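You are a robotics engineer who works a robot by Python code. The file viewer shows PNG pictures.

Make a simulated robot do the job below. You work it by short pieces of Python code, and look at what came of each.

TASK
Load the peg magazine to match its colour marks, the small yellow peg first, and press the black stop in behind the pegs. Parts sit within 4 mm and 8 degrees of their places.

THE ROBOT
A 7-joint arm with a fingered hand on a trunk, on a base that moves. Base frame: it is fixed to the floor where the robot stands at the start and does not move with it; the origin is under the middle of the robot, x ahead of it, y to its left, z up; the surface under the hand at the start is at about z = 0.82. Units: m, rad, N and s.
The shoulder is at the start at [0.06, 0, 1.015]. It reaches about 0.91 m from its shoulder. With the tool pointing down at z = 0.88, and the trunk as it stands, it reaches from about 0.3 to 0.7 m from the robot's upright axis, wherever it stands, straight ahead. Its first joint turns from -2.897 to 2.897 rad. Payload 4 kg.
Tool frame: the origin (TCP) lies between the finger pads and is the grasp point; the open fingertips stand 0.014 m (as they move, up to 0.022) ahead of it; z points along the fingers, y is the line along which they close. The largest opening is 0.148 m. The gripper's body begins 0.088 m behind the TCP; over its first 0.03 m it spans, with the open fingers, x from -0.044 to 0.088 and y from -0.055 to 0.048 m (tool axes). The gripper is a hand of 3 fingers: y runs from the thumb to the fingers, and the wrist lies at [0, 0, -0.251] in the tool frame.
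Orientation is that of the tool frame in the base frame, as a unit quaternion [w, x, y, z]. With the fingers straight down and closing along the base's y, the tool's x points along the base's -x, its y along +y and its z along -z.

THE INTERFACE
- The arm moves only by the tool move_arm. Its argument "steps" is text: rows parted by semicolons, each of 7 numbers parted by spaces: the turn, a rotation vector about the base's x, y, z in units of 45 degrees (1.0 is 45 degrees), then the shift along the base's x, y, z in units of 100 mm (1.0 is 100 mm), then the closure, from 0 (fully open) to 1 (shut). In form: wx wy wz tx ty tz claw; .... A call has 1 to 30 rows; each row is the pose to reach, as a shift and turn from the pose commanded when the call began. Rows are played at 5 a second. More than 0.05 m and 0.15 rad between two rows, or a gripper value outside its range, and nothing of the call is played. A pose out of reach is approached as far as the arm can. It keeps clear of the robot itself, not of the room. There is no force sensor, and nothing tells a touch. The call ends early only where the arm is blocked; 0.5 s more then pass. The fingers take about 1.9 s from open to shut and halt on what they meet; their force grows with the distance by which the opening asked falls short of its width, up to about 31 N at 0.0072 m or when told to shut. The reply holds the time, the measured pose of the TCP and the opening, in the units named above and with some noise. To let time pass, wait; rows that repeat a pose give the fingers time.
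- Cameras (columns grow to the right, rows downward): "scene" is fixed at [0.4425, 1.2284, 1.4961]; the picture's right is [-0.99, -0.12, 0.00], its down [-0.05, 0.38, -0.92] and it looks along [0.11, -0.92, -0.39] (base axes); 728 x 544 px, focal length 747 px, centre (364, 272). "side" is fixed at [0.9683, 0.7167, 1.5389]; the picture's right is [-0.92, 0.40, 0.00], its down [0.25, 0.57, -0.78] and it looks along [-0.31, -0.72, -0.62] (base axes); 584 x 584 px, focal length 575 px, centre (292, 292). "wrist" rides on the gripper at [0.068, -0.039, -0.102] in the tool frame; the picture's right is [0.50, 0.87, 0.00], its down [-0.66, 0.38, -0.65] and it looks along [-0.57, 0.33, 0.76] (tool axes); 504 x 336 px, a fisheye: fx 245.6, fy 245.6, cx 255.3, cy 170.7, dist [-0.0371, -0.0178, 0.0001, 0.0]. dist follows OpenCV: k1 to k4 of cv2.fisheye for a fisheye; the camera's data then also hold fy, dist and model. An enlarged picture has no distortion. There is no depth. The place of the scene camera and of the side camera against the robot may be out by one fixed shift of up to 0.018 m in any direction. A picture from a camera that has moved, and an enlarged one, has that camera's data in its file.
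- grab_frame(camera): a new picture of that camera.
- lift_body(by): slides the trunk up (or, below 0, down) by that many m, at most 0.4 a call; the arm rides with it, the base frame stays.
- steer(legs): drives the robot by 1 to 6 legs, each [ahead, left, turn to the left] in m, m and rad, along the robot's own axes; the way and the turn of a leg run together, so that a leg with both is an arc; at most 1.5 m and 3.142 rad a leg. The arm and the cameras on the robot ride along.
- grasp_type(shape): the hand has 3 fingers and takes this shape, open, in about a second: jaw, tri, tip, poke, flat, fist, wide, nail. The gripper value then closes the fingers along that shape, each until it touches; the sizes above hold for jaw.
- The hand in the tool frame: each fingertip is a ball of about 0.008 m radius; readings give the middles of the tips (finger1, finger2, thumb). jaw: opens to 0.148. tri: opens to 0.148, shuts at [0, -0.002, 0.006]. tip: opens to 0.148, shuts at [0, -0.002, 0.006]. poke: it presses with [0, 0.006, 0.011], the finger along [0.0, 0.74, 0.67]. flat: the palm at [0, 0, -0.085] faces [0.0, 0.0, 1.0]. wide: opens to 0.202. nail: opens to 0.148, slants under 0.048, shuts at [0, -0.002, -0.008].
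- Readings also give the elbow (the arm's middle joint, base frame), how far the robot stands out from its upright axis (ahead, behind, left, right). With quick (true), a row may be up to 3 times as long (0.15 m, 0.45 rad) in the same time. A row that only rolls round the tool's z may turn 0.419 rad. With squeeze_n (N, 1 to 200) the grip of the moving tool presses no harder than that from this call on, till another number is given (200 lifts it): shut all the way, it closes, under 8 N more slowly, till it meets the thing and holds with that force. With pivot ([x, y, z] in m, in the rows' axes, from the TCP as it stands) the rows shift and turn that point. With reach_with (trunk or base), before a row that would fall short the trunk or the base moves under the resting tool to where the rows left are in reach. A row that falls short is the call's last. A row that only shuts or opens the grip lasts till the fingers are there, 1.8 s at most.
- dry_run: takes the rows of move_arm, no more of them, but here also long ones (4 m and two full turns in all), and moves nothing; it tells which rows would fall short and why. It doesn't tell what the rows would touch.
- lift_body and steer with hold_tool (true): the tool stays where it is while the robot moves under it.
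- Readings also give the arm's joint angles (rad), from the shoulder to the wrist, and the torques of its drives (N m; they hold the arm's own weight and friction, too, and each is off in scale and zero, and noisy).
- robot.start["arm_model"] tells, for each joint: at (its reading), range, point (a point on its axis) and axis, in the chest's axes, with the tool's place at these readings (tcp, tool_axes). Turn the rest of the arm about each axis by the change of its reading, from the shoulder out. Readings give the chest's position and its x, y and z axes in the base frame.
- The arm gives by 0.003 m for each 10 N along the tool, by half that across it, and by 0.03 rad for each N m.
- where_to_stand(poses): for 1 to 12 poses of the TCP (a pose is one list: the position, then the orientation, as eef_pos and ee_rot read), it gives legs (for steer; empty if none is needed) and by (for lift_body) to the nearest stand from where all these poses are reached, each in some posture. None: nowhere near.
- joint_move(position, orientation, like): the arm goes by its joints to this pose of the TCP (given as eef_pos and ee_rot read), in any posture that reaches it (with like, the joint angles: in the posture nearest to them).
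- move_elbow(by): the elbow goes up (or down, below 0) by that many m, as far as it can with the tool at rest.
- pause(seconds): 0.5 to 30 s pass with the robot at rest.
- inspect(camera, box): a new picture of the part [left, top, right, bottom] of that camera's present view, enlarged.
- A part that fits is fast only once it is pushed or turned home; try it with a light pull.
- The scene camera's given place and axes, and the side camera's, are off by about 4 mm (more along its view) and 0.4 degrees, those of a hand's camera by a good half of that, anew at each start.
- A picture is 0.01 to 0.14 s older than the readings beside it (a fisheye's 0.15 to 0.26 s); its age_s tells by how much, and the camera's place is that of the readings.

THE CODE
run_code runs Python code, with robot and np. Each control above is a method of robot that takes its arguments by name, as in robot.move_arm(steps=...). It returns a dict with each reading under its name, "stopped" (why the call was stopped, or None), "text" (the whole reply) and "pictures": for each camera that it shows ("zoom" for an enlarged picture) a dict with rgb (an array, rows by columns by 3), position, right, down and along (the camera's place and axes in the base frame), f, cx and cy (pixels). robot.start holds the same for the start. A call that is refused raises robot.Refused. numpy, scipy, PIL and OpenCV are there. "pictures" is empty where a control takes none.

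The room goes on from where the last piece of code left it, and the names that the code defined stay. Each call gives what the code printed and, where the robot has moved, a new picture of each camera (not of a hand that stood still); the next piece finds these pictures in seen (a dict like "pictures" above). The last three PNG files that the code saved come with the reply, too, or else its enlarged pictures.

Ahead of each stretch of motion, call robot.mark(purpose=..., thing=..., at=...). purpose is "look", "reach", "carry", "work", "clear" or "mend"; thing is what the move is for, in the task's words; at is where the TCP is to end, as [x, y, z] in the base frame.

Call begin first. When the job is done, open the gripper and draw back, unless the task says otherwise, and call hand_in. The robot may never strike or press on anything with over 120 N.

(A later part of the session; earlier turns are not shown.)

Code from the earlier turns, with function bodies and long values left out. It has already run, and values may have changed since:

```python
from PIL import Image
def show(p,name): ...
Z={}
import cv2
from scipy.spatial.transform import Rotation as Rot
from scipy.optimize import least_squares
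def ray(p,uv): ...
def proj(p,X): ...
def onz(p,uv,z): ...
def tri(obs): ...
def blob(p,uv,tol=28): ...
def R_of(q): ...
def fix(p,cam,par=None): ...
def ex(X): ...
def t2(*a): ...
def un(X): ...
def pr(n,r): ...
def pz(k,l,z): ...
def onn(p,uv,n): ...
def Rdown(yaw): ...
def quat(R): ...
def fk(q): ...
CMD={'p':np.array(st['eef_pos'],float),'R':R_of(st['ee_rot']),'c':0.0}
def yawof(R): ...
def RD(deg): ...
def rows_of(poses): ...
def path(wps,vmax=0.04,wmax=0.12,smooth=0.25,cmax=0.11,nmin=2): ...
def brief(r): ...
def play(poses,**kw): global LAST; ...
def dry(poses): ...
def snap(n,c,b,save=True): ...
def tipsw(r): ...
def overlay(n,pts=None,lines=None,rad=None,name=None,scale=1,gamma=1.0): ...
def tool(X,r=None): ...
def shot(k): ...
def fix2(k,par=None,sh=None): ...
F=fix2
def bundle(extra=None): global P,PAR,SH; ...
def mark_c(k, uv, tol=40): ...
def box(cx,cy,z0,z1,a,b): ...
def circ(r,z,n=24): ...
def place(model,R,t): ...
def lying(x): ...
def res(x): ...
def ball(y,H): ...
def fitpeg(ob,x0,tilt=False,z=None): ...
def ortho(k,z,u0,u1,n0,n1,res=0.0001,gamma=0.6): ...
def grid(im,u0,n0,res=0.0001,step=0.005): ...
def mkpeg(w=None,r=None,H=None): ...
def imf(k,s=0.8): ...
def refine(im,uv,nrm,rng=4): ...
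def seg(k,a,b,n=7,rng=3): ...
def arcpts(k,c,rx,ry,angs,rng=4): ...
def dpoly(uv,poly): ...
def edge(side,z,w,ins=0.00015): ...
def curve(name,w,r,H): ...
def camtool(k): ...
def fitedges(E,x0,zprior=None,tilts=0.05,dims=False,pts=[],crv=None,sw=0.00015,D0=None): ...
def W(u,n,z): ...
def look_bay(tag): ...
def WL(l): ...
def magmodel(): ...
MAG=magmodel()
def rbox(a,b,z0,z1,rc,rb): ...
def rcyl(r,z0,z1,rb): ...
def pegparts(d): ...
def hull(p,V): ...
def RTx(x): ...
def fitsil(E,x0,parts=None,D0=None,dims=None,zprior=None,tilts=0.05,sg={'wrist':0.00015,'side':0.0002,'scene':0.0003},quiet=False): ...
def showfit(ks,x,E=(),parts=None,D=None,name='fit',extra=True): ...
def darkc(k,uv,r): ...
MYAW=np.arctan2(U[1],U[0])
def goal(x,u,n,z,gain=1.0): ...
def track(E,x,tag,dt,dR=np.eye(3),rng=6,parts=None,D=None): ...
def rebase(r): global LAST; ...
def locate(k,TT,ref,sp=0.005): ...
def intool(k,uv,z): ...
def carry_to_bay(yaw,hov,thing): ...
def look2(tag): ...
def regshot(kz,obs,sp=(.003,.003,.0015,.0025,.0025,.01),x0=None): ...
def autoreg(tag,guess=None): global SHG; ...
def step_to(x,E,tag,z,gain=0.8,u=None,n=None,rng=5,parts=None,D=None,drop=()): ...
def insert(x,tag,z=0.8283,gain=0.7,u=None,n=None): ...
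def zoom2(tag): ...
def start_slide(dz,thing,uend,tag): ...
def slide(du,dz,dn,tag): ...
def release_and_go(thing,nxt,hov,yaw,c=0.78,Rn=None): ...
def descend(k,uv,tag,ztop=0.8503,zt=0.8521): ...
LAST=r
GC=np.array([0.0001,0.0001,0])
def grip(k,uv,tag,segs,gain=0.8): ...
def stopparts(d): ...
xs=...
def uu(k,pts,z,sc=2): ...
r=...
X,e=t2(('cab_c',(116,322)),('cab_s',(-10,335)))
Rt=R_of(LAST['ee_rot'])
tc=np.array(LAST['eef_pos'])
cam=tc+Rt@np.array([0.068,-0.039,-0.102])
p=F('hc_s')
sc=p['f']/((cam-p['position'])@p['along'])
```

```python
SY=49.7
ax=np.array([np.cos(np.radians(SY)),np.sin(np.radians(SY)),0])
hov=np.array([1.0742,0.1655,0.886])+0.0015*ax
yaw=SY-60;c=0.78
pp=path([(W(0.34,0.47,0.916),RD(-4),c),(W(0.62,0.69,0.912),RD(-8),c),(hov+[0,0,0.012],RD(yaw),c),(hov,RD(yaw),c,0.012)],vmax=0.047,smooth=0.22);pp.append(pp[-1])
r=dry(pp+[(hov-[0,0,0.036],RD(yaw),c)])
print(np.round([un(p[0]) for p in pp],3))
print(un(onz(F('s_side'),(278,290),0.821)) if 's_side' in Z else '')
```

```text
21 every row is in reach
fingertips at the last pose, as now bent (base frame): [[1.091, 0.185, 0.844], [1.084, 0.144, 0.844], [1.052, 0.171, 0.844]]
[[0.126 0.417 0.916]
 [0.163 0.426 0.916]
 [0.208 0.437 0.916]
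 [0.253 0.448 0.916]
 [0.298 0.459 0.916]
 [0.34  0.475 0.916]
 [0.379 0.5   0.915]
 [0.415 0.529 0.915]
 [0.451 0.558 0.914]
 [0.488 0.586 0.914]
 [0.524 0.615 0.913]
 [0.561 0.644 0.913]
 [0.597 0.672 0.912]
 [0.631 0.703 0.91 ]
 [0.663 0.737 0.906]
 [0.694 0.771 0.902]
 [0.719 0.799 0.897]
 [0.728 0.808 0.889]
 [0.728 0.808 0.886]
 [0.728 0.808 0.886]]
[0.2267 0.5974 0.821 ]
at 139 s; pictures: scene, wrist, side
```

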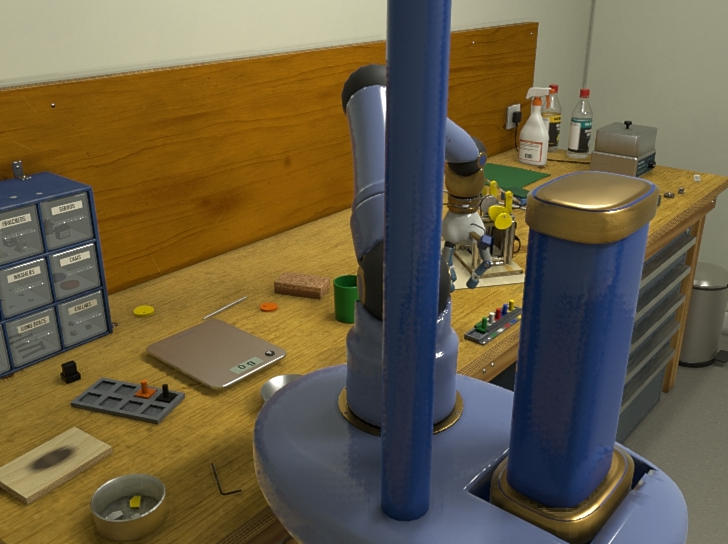

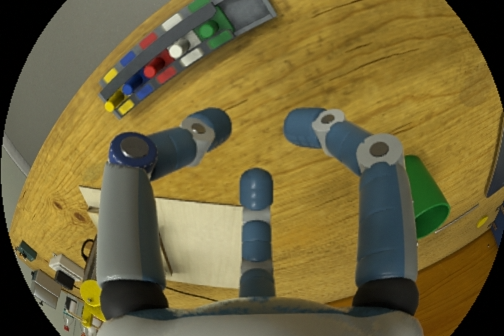

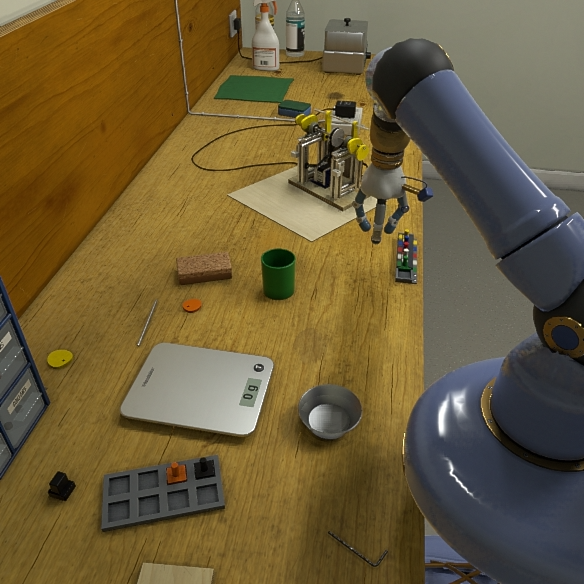

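```python
robot.mark(purpose='reach',thing='black stop',at=list(hov-[0,0,0.035]))
play(pp)
snap('k1','wrist',[195,55,325,185]);snap('kc1','scene',[25,305,145,395]);snap('ks1','side',[10,425,110,525])
```

```text
t 143.0 stopped None pos [1.0748 0.167  0.8877] un [0.7284 0.8078 0.8877] err mm [-0.3702  0.356   1.7   ] yaw -10.14 z [ 0.0018  0.0041 -1.    ] w 0.0325
 tips [[0.0211, 0.0135, 0.006], [-0.0209, 0.0116, 0.0061], [0.0001, -0.0234, 0.0064]] 
 q [-0.421, 1.302, -0.728, 0.747, 0.738, 1.272, -0.469] tau [-0.25, -22.51, -2.49, -4.48, 0.02, 0.04, -0.03] chest [0.4316, 0.4433, 1.1451] robot [0.431, 0.4444, -0.574]
at 143 s; pictures: scene, wrist, side, k1.png, kc1.png, ks1.png
```

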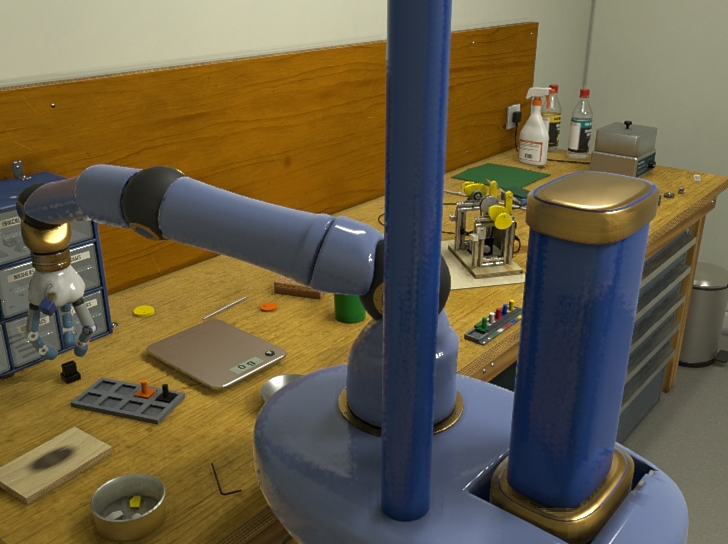

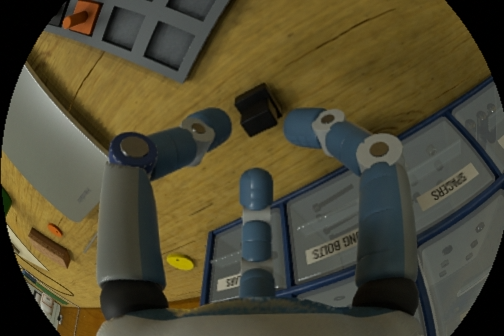

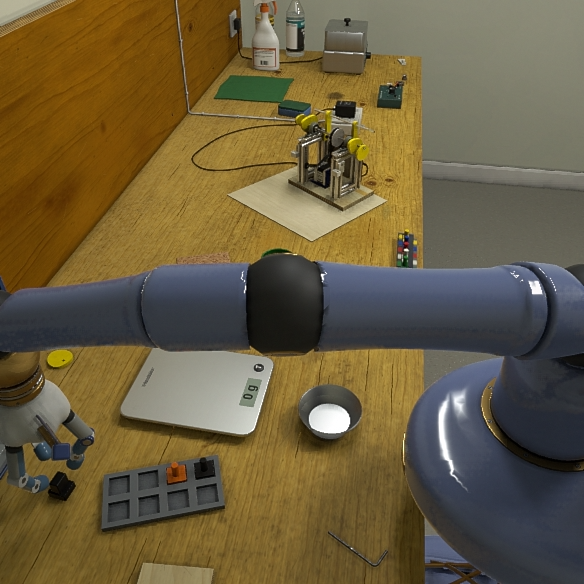

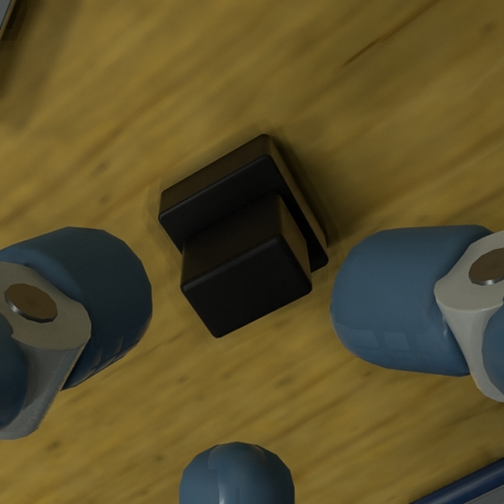

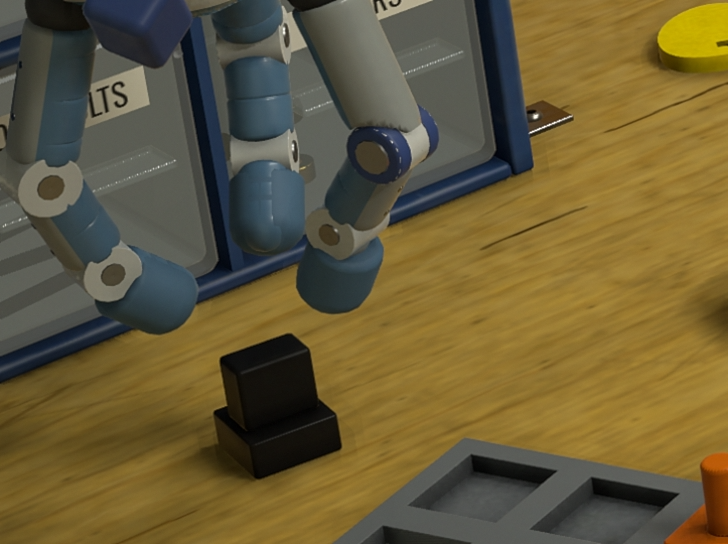

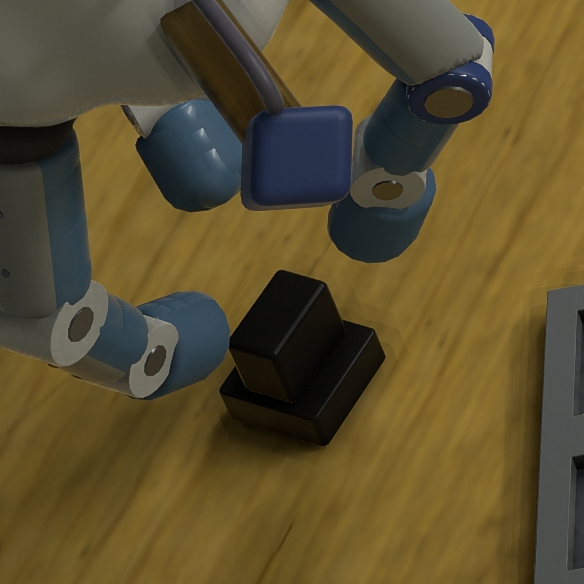

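```python
k='k1'
E=[(k,'b',seg(k,(170,187),(252,139),7,3)),(k,'b',seg(k,(273,146),(321,236),7,3)),(k,'b',seg(k,(163,224),(177,245),4,3)),(k,'b',seg(k,(160,197),(159.5,212),3,3)),(k,'b',seg(k,(314,272),(324,266),3,3)),
   (k,'s',seg(k,(185,296),(212,331),5,3)),(k,'s',seg(k,(226,335),(304,295),7,3)),(k,'s',seg(k,(182,258),(181,280),4,3))]
SD=list(xs[6:])
x=fitsil(E,[1.0742,0.1655,0.8205,np.radians(49.7),0,0],stopparts,SD,tilts=0.002,zprior=(0.8207,0.002))
print(x,np.degrees(x[3]))
x2=fitsil(E,x,stopparts,SD,dims=0.0005,tilts=0.002,zprior=(0.8207,0.001));print(x2,np.degrees(x2[3]))
showfit([k],x,E,stopparts,SD,extra=False)
tc,Rt=camtool(k);print(tc,LAST['eef_pos'],CMD['p'],yawof(Rt))
```

```text
un mm [727.8466 808.3559 821.0584] yaw-mag -7.28 tilt about u,n [ 0.1047 -0.0956] dims [] rms 0.98
  res [('k1', 'b', -0.18, 0.08), ('k1', 'b', 0.15, 0.11), ('k1', 'b', 0.13, 0.03), ('k1', 'b', 0.11, 0.04), ('k1', 'b', -0.24, 0.02), ('k1', 's', 0.02, 0.05), ('k1', 's', -0.03, 0.06), ('k1', 's', 0.07, 0.05)]
[ 1.075   0.1662  0.8211  0.8641  0.0018 -0.0017] 49.51136526558435
un mm [727.8579 808.5007 820.8595] yaw-mag -6.59 tilt about u,n [0.0038 0.0005] dims [25.5735 26.5943 12.9877 21.4232 13.374  32.4563] rms 0.24
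  res [('k1', 'b', -0.01, 0.01), ('k1', 'b', 0.01, 0.03), ('k1', 'b', 0.0, 0.01), ('k1', 'b', 0.01, 0.04), ('k1', 'b', -0.01, 0.02), ('k1', 's', -0.0, 0.01), ('k1', 's', -0.0, 0.01), ('k1', 's', 0.0, 0.04)]
[1.0751 0.1661 0.8209 0.8761 0.0001 0.     0.0256 0.0266 0.013  0.0214 0.0134 0.0325] 50.19837533288593
[1.0734 0.1669 0.8881] [1.0748, 0.167, 0.8877] [1.0752 0.1666 0.886 ] -10.007169655533932
at 143 s; pictures: fit.png
```

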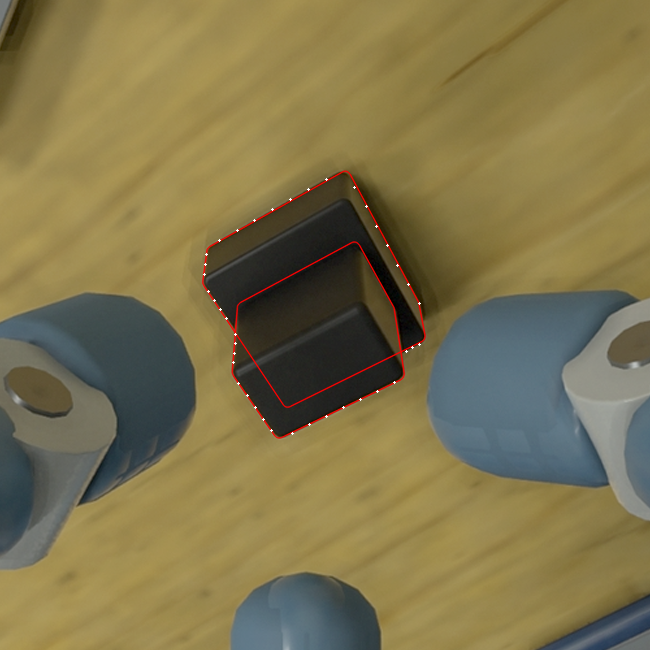

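```python
def ov(k,x,D,name): 
    R,t=RTx(x);V=stopparts(D);return [hull(F(k),v@R.T+t)[1] for v in V.values()]
k='ks1'
Es=[(k,'b',seg(k,(238,424),(316,443),7,3)),(k,'b',seg(k,(331,438),(381,364),7,3)),(k,'b',seg(k,(376,334),(383,351),4,3)),(k,'b',seg(k,(347,322),(370,327),4,3)),(k,'b',seg(k,(222,385),(233,368),3,3)),(k,'b',seg(k,(221,396),(229,414),4,3)),
    (k,'s',seg(k,(234,335),(276,275),6,3)),(k,'s',seg(k,(286,270),(320,280),5,3)),(k,'s',seg(k,(329,288),(340,315),4,3))]
k='kc1'
Ec=[(k,'b',seg(k,(263,476),(336,451),7,3)),(k,'b',seg(k,(224,445),(251,472),5,3)),(k,'b',seg(k,(339,420),(341,443),4,3)),(k,'b',seg(k,(215,417),(218,435),4,3)),(k,'b',seg(k,(321,401),(335,412),3,3)),
    (k,'s',seg(k,(226,354),(287,335),7,3)),(k,'s',seg(k,(221,363),(226,402),5,3)),(k,'s',seg(k,(311,355),(317,394),5,3)),(k,'s',seg(k,(296,337),(306,346),3,3))]
Eall=[E,Es,Ec];FF={kk:F(kk) for kk in ('k1','ks1','kc1')}
def res(v,split=False):
    D=v[:6];V=stopparts(D);r=[]
    for i,EE in enumerate(Eall):
        xx=np.array([v[7+3*i],v[8+3*i],v[9+3*i],v[6]+(v[16] if i==0 else 0),0,0]);R,t=RTx(xx);p=FF[EE[0][0]];sc=p['f']/((t-p['position'])@p['along'])
        H={nm:hull(p,V[nm]@R.T+t)[0] for nm in V}
        for kk,nm,uv in EE: r.append((dpoly(uv,H[nm])/sc-v[17+i])/(1e-3 if split else [0.0001,0.00012,0.00015][i]))
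        if not split: r.append((t-np.array([1.075,0.166,0.8209]))/[0.002,0.002,0.001 if i==0 else 0.002])
    if split: return r
    r.append([v[16]/0.01]);r.append(v[17:20]/np.array([0.00003,0.00008,0.0001]))
    return np.concatenate(r)
v0=np.array(list(x2[6:])+[x2[3]]+list(x2[:3])+list(xs[:3])*2+[0,0,0,0])
s=least_squares(res,v0,x_scale=[.001]*6+[.03]+[.001]*9+[.03]+[.001]*3)
cov=np.linalg.inv(s.jac.T@s.jac);print(s.x[:6]*1000,np.sqrt(np.diag(cov))[:6]*1000,np.degrees(s.x[6]),np.degrees(s.x[16]),s.x[7:16],s.x[17:]*1000,np.sqrt(np.mean(s.fun**2)))
print([round(float(r.mean()),2) for r in res(s.x,True)])
SD2=list(s.x[:6]);XS=np.array(list(s.x[7:10])+[s.x[6]+s.x[16],0,0])
```

```text
[25.4101 26.4912 12.5721 21.4442 13.3848 31.8539] [0.0874 0.1008 0.1253 0.0935 0.095  0.1121] 50.544300624242624 -0.25311854897406394 [1.0749 0.1666 0.8223 1.0739 0.1668 0.8212 1.0735 0.1654 0.8196] [-0.008  -0.034   0.0753] 1.4439539818003135
[-0.05, 0.03, -0.04, 0.02, -0.02, 0.0, -0.01, 0.08, -0.14, 0.1, -0.07, -0.01, 0.01, 0.18, -0.02, -0.02, 0.01, -0.07, 0.31, -0.09, -0.16, 0.12, 0.03, -0.13, -0.01, 0.06]
at 143 s; pictures: none, as the robot has not moved
```

```python
tc,Rt=camtool('k1')
x=fitsil(E,XS,stopparts,SD2,tilts=0.002,zprior=(0.8212,0.001));print(x,np.degrees(x[3]))
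ax=np.array([np.cos(x[3]),np.sin(x[3]),0])
d=x[:3]+0.0016*ax+[0,0,0.0298]-(tc+Rt@GC);print('shift',d*1000)
g=CMD['p']+d;Rg=Rot.from_rotvec([0,0,np.radians(np.degrees(x[3])-60-yawof(Rt))]).as_matrix()@CMD['R'];c=0.78
pp=path([(g+[0,0,0.018],Rg,c),(g,Rg,c,0.008)],vmax=0.012,smooth=0.15);pp.append(pp[-1])
play(pp);snap('k2','wrist',[200,90,315,205]);print(camtool('k2')[0])
snap('kc2','scene',[25,325,125,400]);snap('ks2','side',[20,445,100,525])
```

```text
un mm [728.2081 808.0301 822.317 ] yaw-mag -6.54 tilt about u,n [ 0.0531 -0.0242] dims [] rms 0.33
  res [('k1', 'b', -0.05, 0.01), ('k1', 'b', 0.01, 0.04), ('k1', 'b', -0.04, 0.0), ('k1', 'b', 0.02, 0.04), ('k1', 'b', -0.03, 0.01), ('k1', 's', -0.01, 0.01), ('k1', 's', -0.01, 0.01), ('k1', 's', 0.07, 0.04)]
[ 1.0749  0.1667  0.8223  0.877   0.0009 -0.0004] 50.248089501912865
shift [  2.4259   0.8612 -35.9893]
t 144.3 stopped None pos [1.0795 0.1679 0.8499] un [0.7318 0.8112 0.8499] err mm [ 1.904   0.3948 -0.1107] yaw -9.98 z [ 0.0018  0.0041 -1.    ] w 0.0325
 tips [[0.0211, 0.0135, 0.006], [-0.0209, 0.0116, 0.0061], [0.0001, -0.0234, 0.0064]] 
 q [-0.403, 1.374, -0.705, 0.698, 0.742, 1.234, -0.452] tau [-0.36, -22.81, -2.4, -4.47, 0.01, 0.04, -0.02] chest [0.4317, 0.4433, 1.1451] robot [0.431, 0.4444, -0.574]
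[1.0767 0.1681 0.8508]
at 144 s; pictures: scene, wrist, side, k2.png, kc2.png, ks2.png
```

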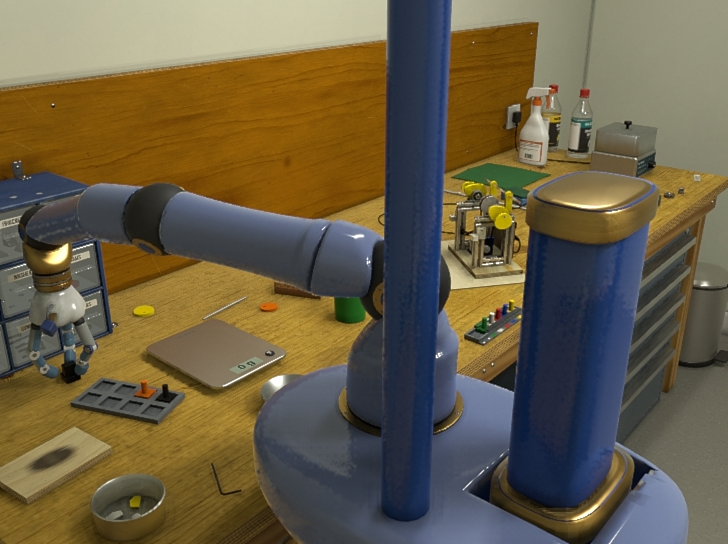

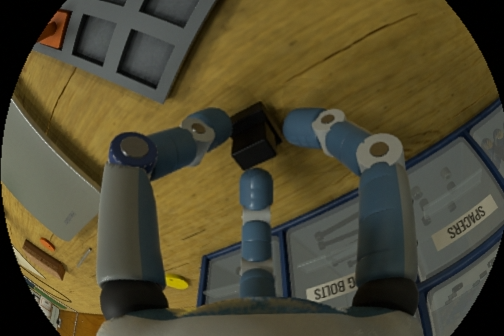

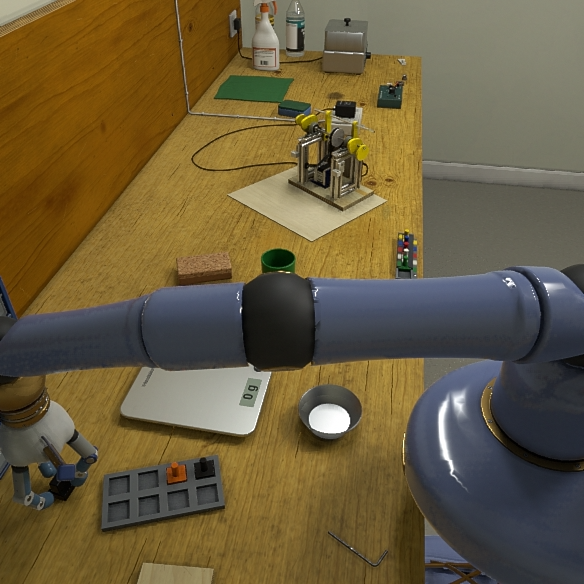

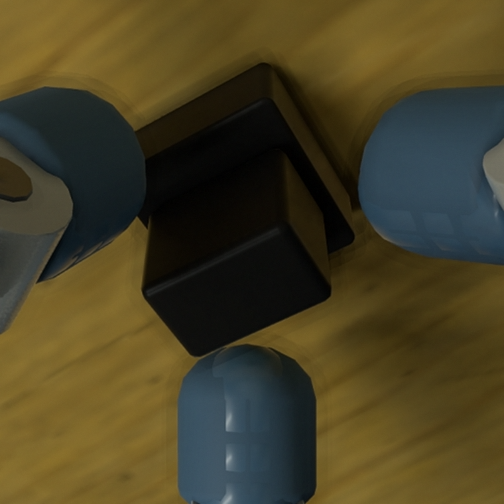

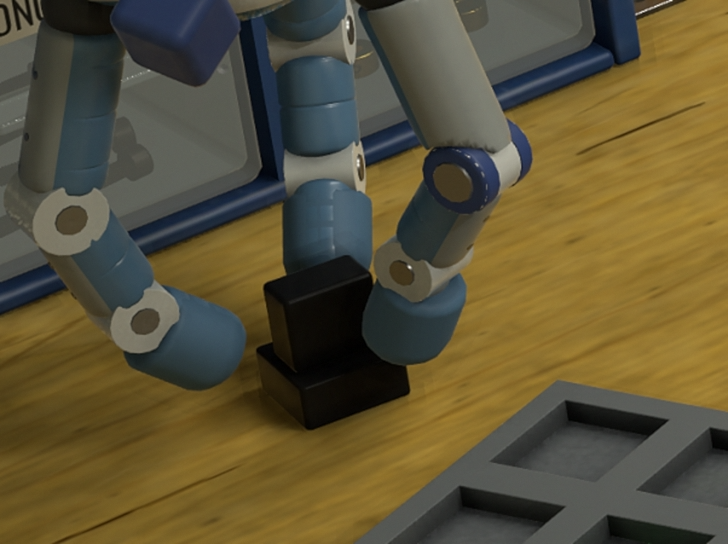

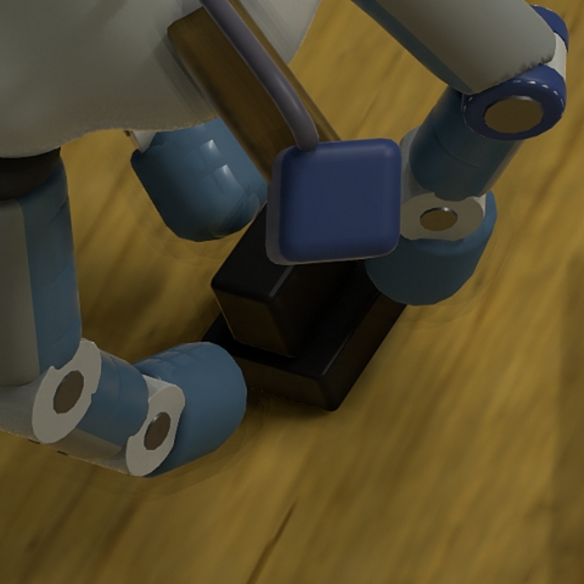

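```python
k='k2'
E=[(k,'b',seg(k,(146,127),(252,68),7,3)),(k,'b',seg(k,(278,74),(347,194),7,3)),(k,'b',seg(k,(334,254),(350,245),3,3)),(k,'b',seg(k,(351,208),(354,234),3,3)),
   (k,'s',seg(k,(147,303),(187,351),5,3)),(k,'s',seg(k,(206,354),(322,304),7,3)),(k,'s',seg(k,(148,238),(143,282),4,3)),(k,'s',seg(k,(330,262),(331,290),3,3))]
x=fitsil(E,x,stopparts,SD2,tilts=0.002,zprior=(0.8215,0.002));print(x,np.degrees(x[3]))
showfit([k],x,E,stopparts,SD2,extra=False)
tc,Rt=camtool(k);print(tc,yawof(Rt))
ax=np.array([np.cos(x[3]),np.sin(x[3]),0]);nx=np.array([ax[1],-ax[0],0])
d=tc+Rt@GC-x[:3];print('tool rel stop along,across,up',d@ax*1000,d@nx*1000,d[2]*1000)
for t_ in LAST['fingertips']:
    d=tc+Rt@np.array(t_)-x[:3];print(np.round([d@ax*1000,d@nx*1000,d[2]*1000],1))
```

```text
un mm [728.4075 807.9181 819.0107] yaw-mag -6.52 tilt about u,n [0.0429 0.0377] dims [] rms 0.41
  res [('k2', 'b', -0.02, 0.01), ('k2', 'b', -0.01, 0.03), ('k2', 'b', 0.02, 0.01), ('k2', 'b', 0.02, 0.09), ('k2', 's', 0.02, 0.01), ('k2', 's', -0.04, 0.03), ('k2', 's', 0.05, 0.04), ('k2', 's', 0.09, 0.07)]
[1.0749 0.1669 0.819  0.8773 0.0007 0.0007] 50.26463174855942
[1.0767 0.1681 0.8508] -9.91915285710206
tool rel stop along,across,up 2.1599803908835655 0.6434283830479539 31.741041926083735
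[27.1  1.8 25.8]
[-10.3  21.1  25.6]
[ -9.5 -19.7  25.3]
at 144 s; pictures: fit.png
```

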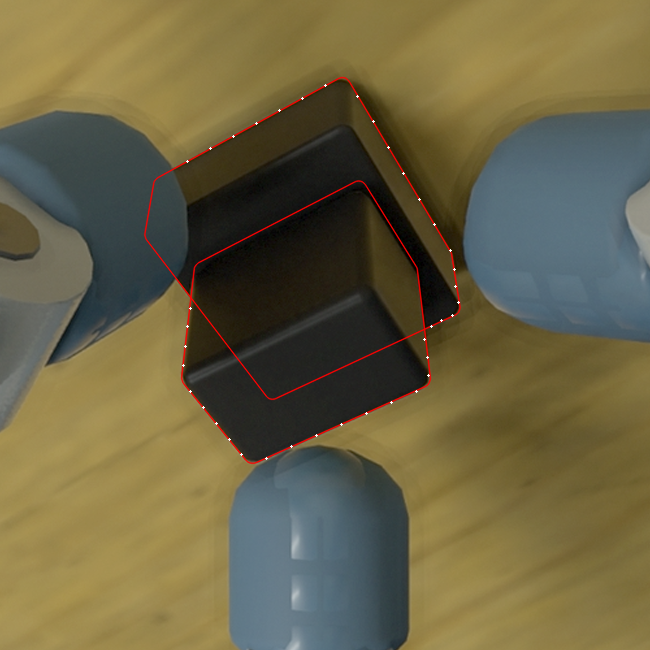

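```python
g=CMD['p']-0.0007*ax-0.0005*nx;R0=CMD['R'];c=CMD['c']
play([(g,R0,c),(g,R0,c),(g,R0,1.0),(g,R0,1.0),(g,R0,1.0),(g,R0,1.0)],squeeze_n=5)
snap('k3','wrist',[200,90,315,205]);snap('kc3','scene',[25,325,125,400]);snap('ks3','side',[20,445,100,525])
```

```text
t 146.5 stopped None pos [1.0762 0.1689 0.8501] un [0.7308 0.8079 0.8501] err mm [-0.5641  1.6135  0.0893] yaw -10.14 z [ 0.0018  0.0041 -1.    ] w 0.0139
 tips [[0.013, 0.0081, 0.006], [-0.0137, 0.0096, 0.0055], [-0.0004, -0.0129, 0.0062]] 
 q [-0.407, 1.37, -0.703, 0.709, 0.742, 1.229, -0.457] tau [-0.05, -22.22, -2.51, -4.72, -0.02, 0.13, 0.01] chest [0.4316, 0.4433, 1.1451] robot [0.431, 0.4444, -0.574]
at 147 s; pictures: scene, wrist, side, k3.png, kc3.png, ks3.png
```

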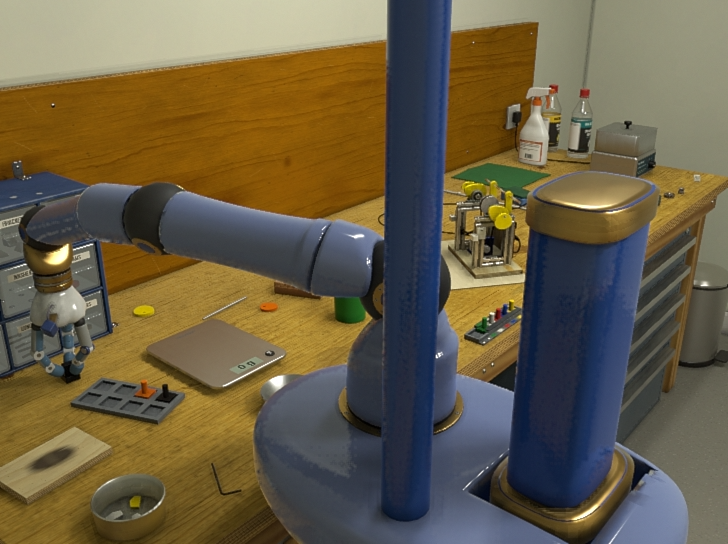

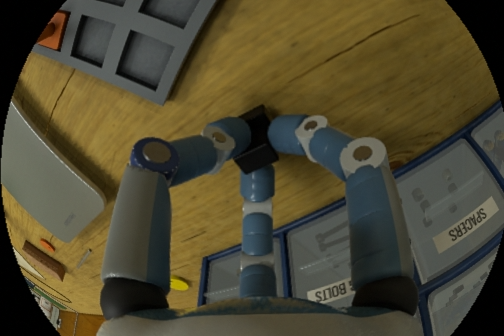

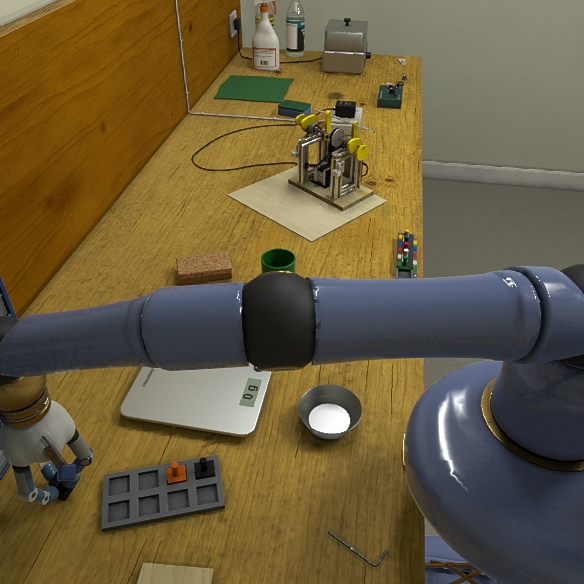

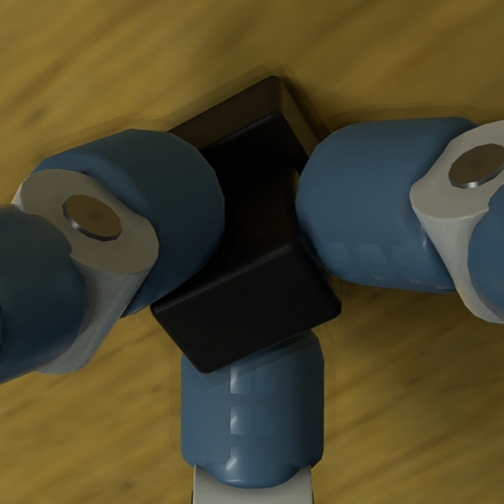

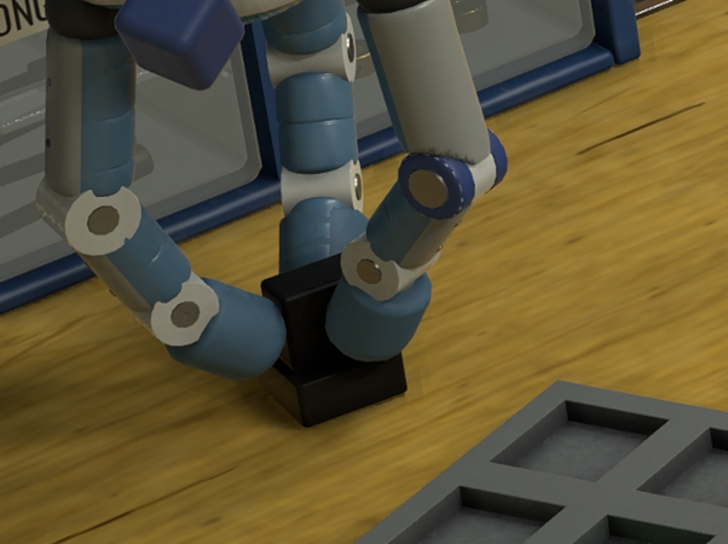

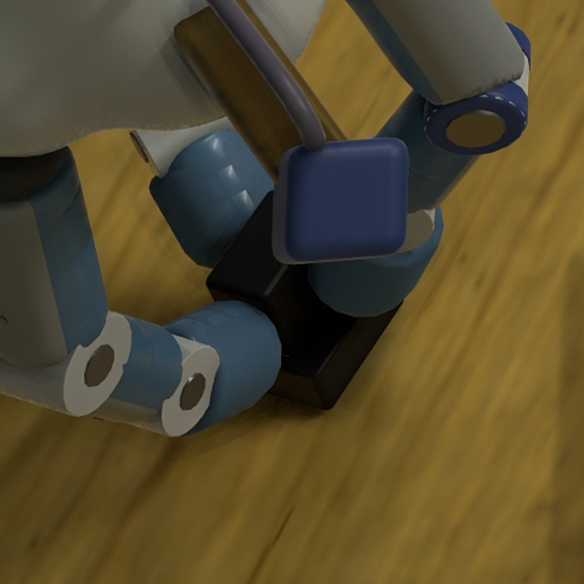

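```python
k='k3'
E=[(k,'b',seg(k,(176,127),(264,79),7,3)),(k,'b',seg(k,(287,88),(317,140),6,3)),
   (k,'s',seg(k,(155,317),(178,346),4,3)),(k,'s',seg(k,(212,372),(330,320),7,3)),(k,'s',seg(k,(340,293),(341,306),2,3)),(k,'s',seg(k,(184,353),(197,369),3,3))]
x=fitsil(E,x,stopparts,SD2,tilts=0.01,zprior=(camtool(k)[0][2]-0.0312,0.001));print(x,np.degrees(x[3]))
showfit([k],x,E,stopparts,SD2,extra=False)
tc,Rt=camtool(k);print(tc,yawof(Rt))
ax=np.array([np.cos(x[3]),np.sin(x[3]),0]);nx=np.array([ax[1],-ax[0],0])
d=tc-x[:3];print('tool rel stop along,across,up',d@ax*1000,d@nx*1000,d[2]*1000,'yaw diff',np.degrees(x[3])-yawof(Rt))
for t_ in LAST['fingertips']:
    d=tc+Rt@np.array(t_)-x[:3];print(np.round([d@ax*1000,d@nx*1000,d[2]*1000],1))
EK=E;XK=x.copy()
```

```text
un mm [728.8795 808.597  820.6102] yaw-mag -6.67 tilt about u,n [0.3312 0.5797] dims [] rms 0.50
  res [('k3', 'b', -0.01, 0.02), ('k3', 'b', -0.02, 0.02), ('k3', 's', 0.02, 0.02), ('k3', 's', -0.03, 0.1), ('k3', 's', 0.07, 0.02), ('k3', 's', -0.01, 0.01)]
[1.0757 0.1669 0.8206 0.8748 0.0058 0.0101] 50.12058260018703
[1.076  0.1685 0.8503] -10.048159375915807
tool rel stop along,across,up 1.397139487856407 -0.8748021800166014 29.694078638631606 yaw diff 60.16874197610284
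[16.7 -0.3 23.7]
[-5.7 14.3 24.2]
[ -5.4 -11.9  23.5]
at 147 s; pictures: fit.png
```

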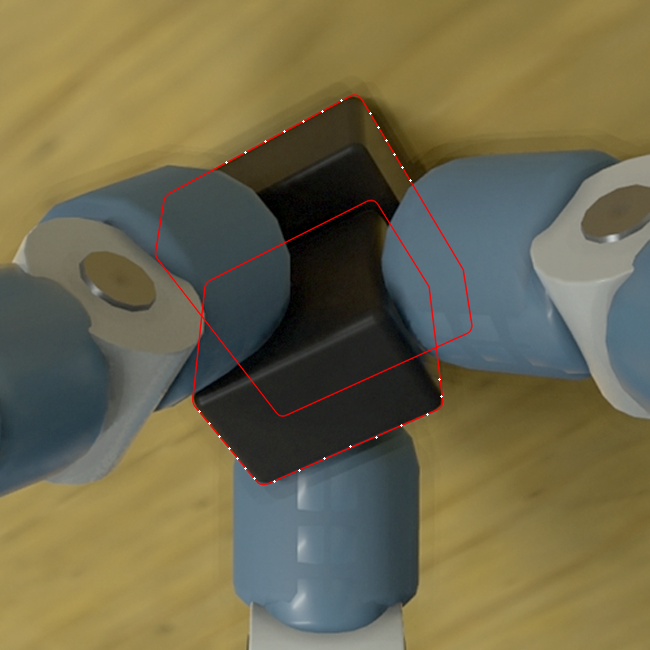

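```python
hov=W(0.1385+0.0014-0.001,0.3474-0.0012-0.001,0.8725);yaw=-3.3
robot.mark(purpose='carry',thing='black stop',at=list(hov-[0,0,0.018]))
p0=CMD['p'].copy();R0=CMD['R']
Rm=RD(yaw)
pp=path([(p0+[0,0,0.012],R0,1,0.005),(p0+W(-0.008,-0.008,0.046),R0,1,0.015),(W(0.45,0.57,0.908),RD(-7),1),(hov+W(0.028,0.016,0.018),Rm,1),(hov+[0,0,0.006],Rm,1,0.015),(hov,Rm,1,0.006)],vmax=0.044,smooth=0.22)
pp.append(pp[-1]);print(len(pp));print(np.round([un(p[0]) for p in pp],3))
play(pp);look2('29');snap('c29','scene',[455,290,525,355])
```

```text
27
[[0.73  0.809 0.851]
 [0.73  0.809 0.856]
 [0.729 0.809 0.862]
 [0.727 0.807 0.872]
 [0.724 0.803 0.886]
 [0.708 0.79  0.895]
 [0.678 0.764 0.898]
 [0.644 0.735 0.899]
 [0.611 0.707 0.901]
 [0.577 0.678 0.902]
 [0.544 0.65  0.904]
 [0.51  0.621 0.905]
 [0.477 0.593 0.907]
 [0.443 0.565 0.907]
 [0.408 0.539 0.905]
 [0.372 0.513 0.903]
 [0.337 0.487 0.901]
 [0.302 0.461 0.899]
 [0.266 0.435 0.897]
 [0.231 0.409 0.894]
 [0.196 0.383 0.892]
 [0.168 0.363 0.889]
 [0.153 0.353 0.884]
 [0.142 0.347 0.879]
 [0.139 0.345 0.874]
 [0.139 0.345 0.872]
 [0.139 0.345 0.872]]
t 152.3 stopped None pos [ 0.366  -0.0728  0.8731] un [0.1396 0.3461 0.8731] err mm [1.108  0.0702 0.6   ] yaw -3.16 z [ 0.0014 -0.0015 -1.    ] w 0.0139
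 tips [[0.0121, 0.0075, 0.0048], [-0.0138, 0.008, 0.0065], [-0.0004, -0.0129, 0.0062]] 
 q [0.737, 0.946, -0.717, 1.667, 0.798, 0.845, -2.323] tau [0.13, -17.64, -3.32, -3.8, 0.01, 0.01, -0.02] chest [0.4306, 0.4456, 1.1447] robot [0.431, 0.4444, -0.574]
at 152 s; pictures: scene, wrist, side, a29.png, s29.png, c29.png
```

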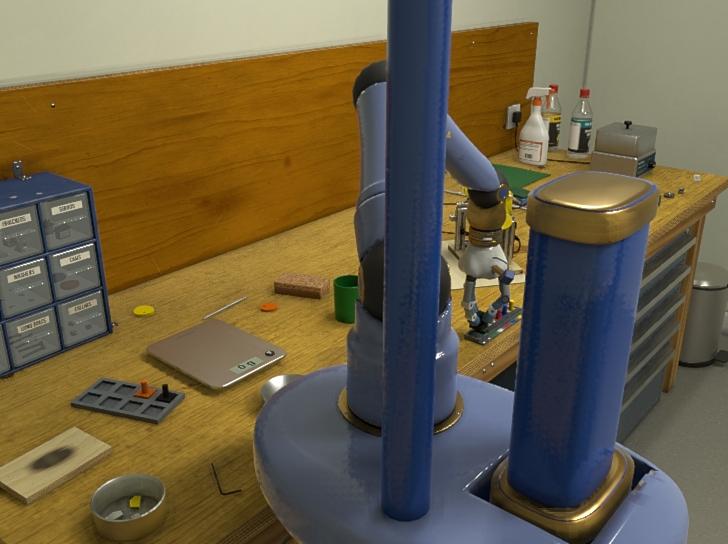

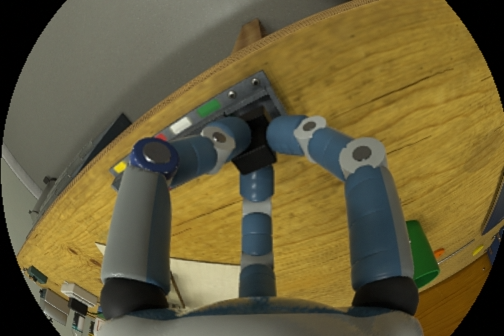

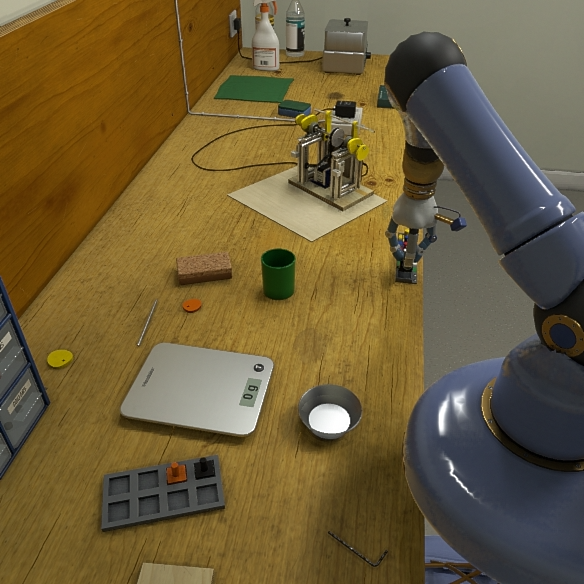

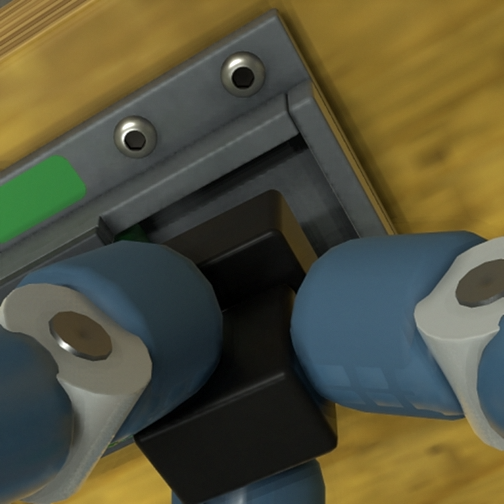

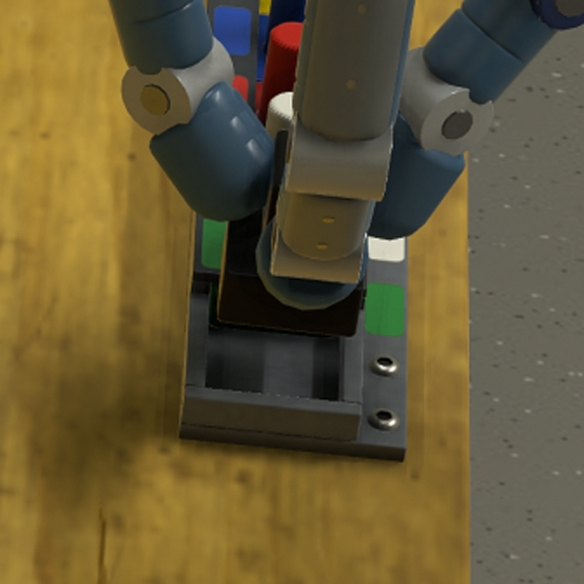

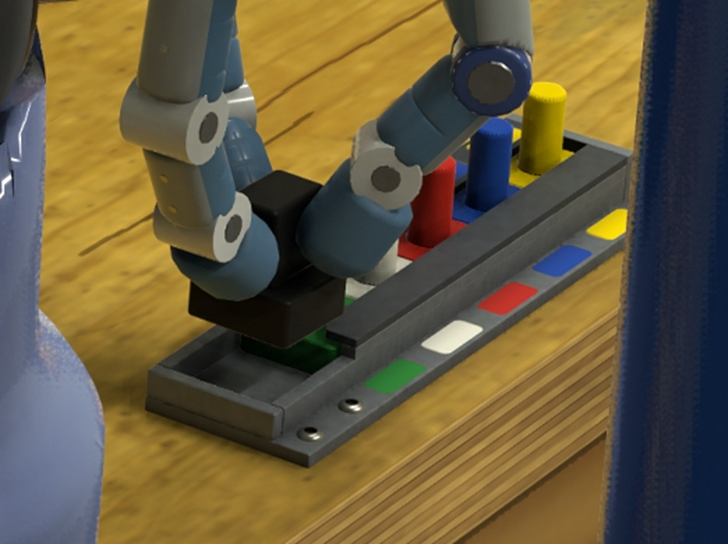

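```python
autoreg('29',guess=[(134,139),(243,77)])
for k in ('a29','s29','c29'):
    overlay(k,lines=[(l,(0,255,255)) for l in MAG.values()],scale=1.6,gamma=0.5,name='g'+k)
```

```text
shot corr [ 0.133  -1.1959 -0.2774  0.004  -0.0593 -1.6079] res [ 0.2 -0.4 -0.2  0.3]
9 [ 0.6 -1.1] 1.0; 8 [ 0.3 -0.6] 0.69; 5 [ 0.8 -0.6] 0.72; shot corr [ 0.0375 -0.799   0.8461 -0.2127  0.1634  2.0797] res [ 0.6 -1.  -0.1  0.2 -0.4  0.6]
at 152 s; pictures: ga29.png, gs29.png, gc29.png
```

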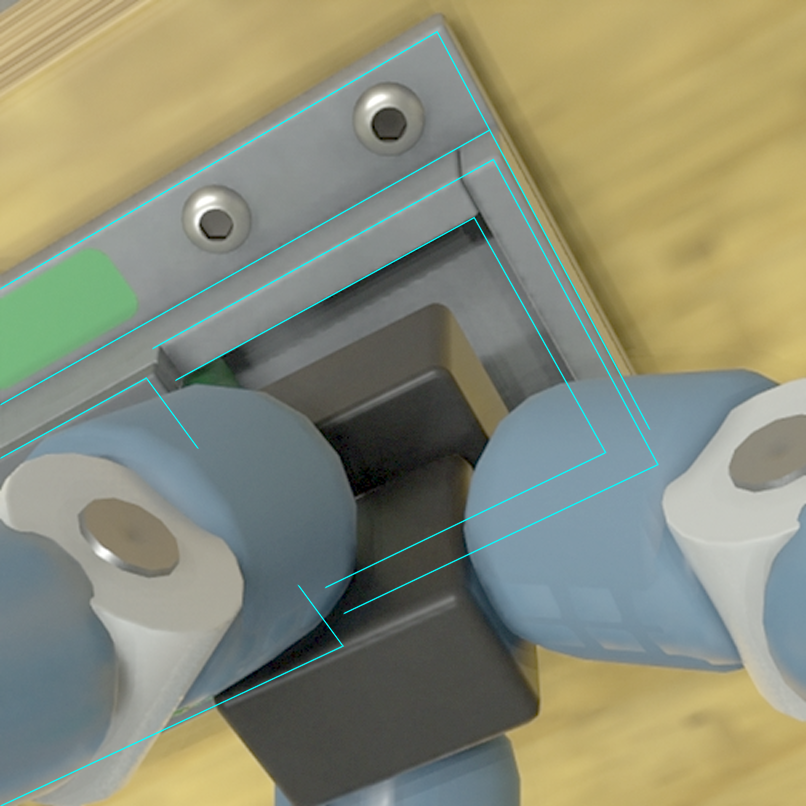

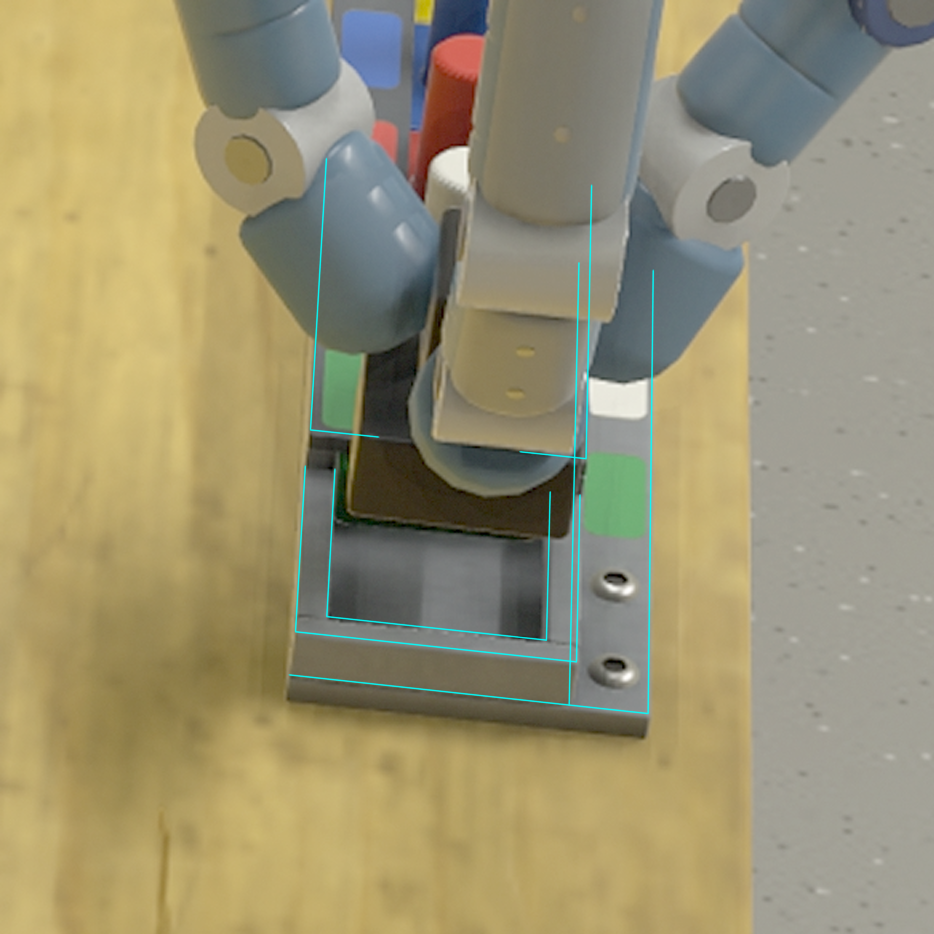

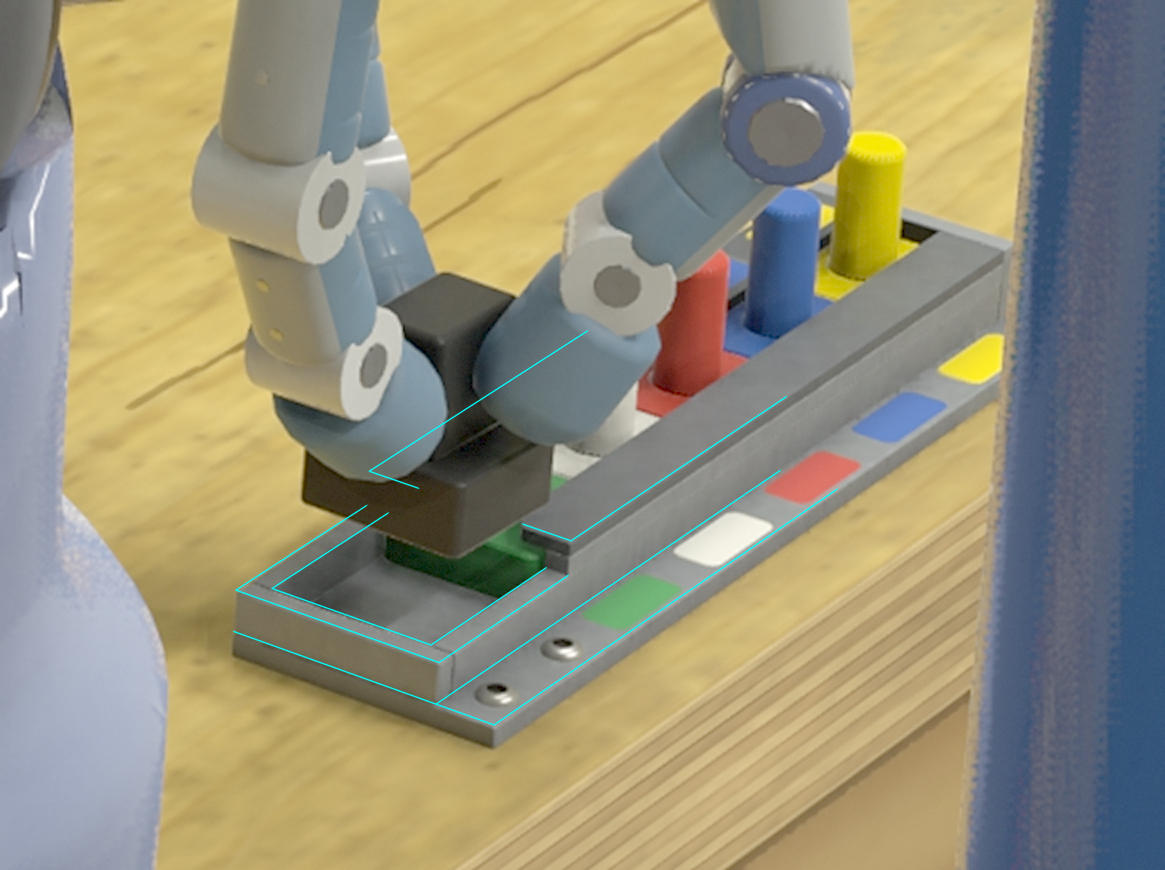

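```python
a,s_,c_='a29','s29','c29'
E=[(a,'b',seg(a,(172,236),(264,192),7,3)),(a,'b',seg(a,(287,201),(313,249),6,3)),(a,'s',seg(a,(140,446),(176,495),5,3)),(a,'s',seg(a,(205,498),(325,455),7,3)),(a,'s',seg(a,(337,412),(337,440),3,3)),
   (s_,'b',seg(s_,(225,235),(217,310),6,3)),(s_,'b',seg(s_,(300,332),(348,337),4,3)),(s_,'b',seg(s_,(357,328),(361,300),4,3)),
   (c_,'b',seg(c_,(190,286),(189,308),4,3)),(c_,'b',seg(c_,(196,317),(236,332),5,3)),(c_,'b',seg(c_,(292,344),(338,315),6,3)),(c_,'b',seg(c_,(344,285),(344,306),4,3)),(c_,'s',seg(c_,(246,188),(272,172),4,3)),(c_,'s',seg(c_,(285,171),(316,182),4,3))]
x0=np.array(list(W(0.1385,0.3474,0.843))+[MYAW,0,0])
x=fitsil(E,x0,stopparts,SD2)
def showfit3(ks,x,E,D,name='fit',cen=None):
    R,t=RTx(x);V=stopparts(D);ims=[]
    for k in ks:
        overlay(k,lines=[hull(F(k),v@R.T+t)[1] for v in V.values()]+[(l,(0,255,255)) for l in MAG.values()],scale=2,gamma=0.55,name='tmp')
        im=np.array(Image.open('tmp.png'))
        for kk,nm,uv in E:
            if kk==k:
                for q in uv: cv2.circle(im,tuple(int(round((c+0.5)*2-0.5)) for c in q),1,(255,255,255),-1)
        c=proj(F(k),t+[0,0,0.004])[0]*2;h,w=im.shape[:2];x0_=int(np.clip(c[0]-290,0,w-580));y0_=int(np.clip(c[1]-370,0,h-740))
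        ims.append(im[y0_:y0_+740,x0_:x0_+580])
    import os;os.remove('tmp.png');Image.fromarray(np.hstack(ims)).save(name+'.png')
showfit3([a,s_,c_],x,E,SD2)
xd=fitsil(E,x,stopparts,SD2,dims=0.0003)
```

```text
un mm [136.4539 346.1831 843.1181] yaw-mag -1.53 tilt about u,n [1.2092 1.935 ] dims [] rms 1.42
  res [('a29', 'b', 0.17, 0.07), ('a29', 'b', -0.01, 0.02), ('a29', 's', -0.14, 0.01), ('a29', 's', -0.12, 0.09), ('a29', 's', -0.14, 0.05), ('s29', 'b', -0.04, 0.32), ('s29', 'b', -0.45, 0.28), ('s29', 'b', -0.42, 0.32), ('c29', 'b', 0.2, 0.03), ('c29', 'b', 0.31, 0.04), ('c29', 'b', -0.45, 0.29), ('c29', 'b', -0.32, 0.05), ('c29', 's', 0.56, 0.09), ('c29', 's', 0.03, 0.07)]
un mm [136.2875 346.2592 843.1055] yaw-mag -1.52 tilt about u,n [0.3057 1.5395] dims [25.6907 26.4668 12.5721 21.6582 14.0399 31.8853] rms 1.27
  res [('a29', 'b', 0.19, 0.05), ('a29', 'b', 0.01, 0.03), ('a29', 's', -0.02, 0.02), ('a29', 's', -0.11, 0.09), ('a29', 's', -0.02, 0.05), ('s29', 'b', -0.0, 0.32), ('s29', 'b', -0.3, 0.31), ('s29', 'b', -0.42, 0.29), ('c29', 'b', 0.2, 0.02), ('c29', 'b', 0.3, 0.05), ('c29', 'b', -0.36, 0.26), ('c29', 'b', -0.19, 0.04), ('c29', 's', 0.62, 0.07), ('c29', 's', 0.13, 0.03)]
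at 152 s; pictures: fit.png
```

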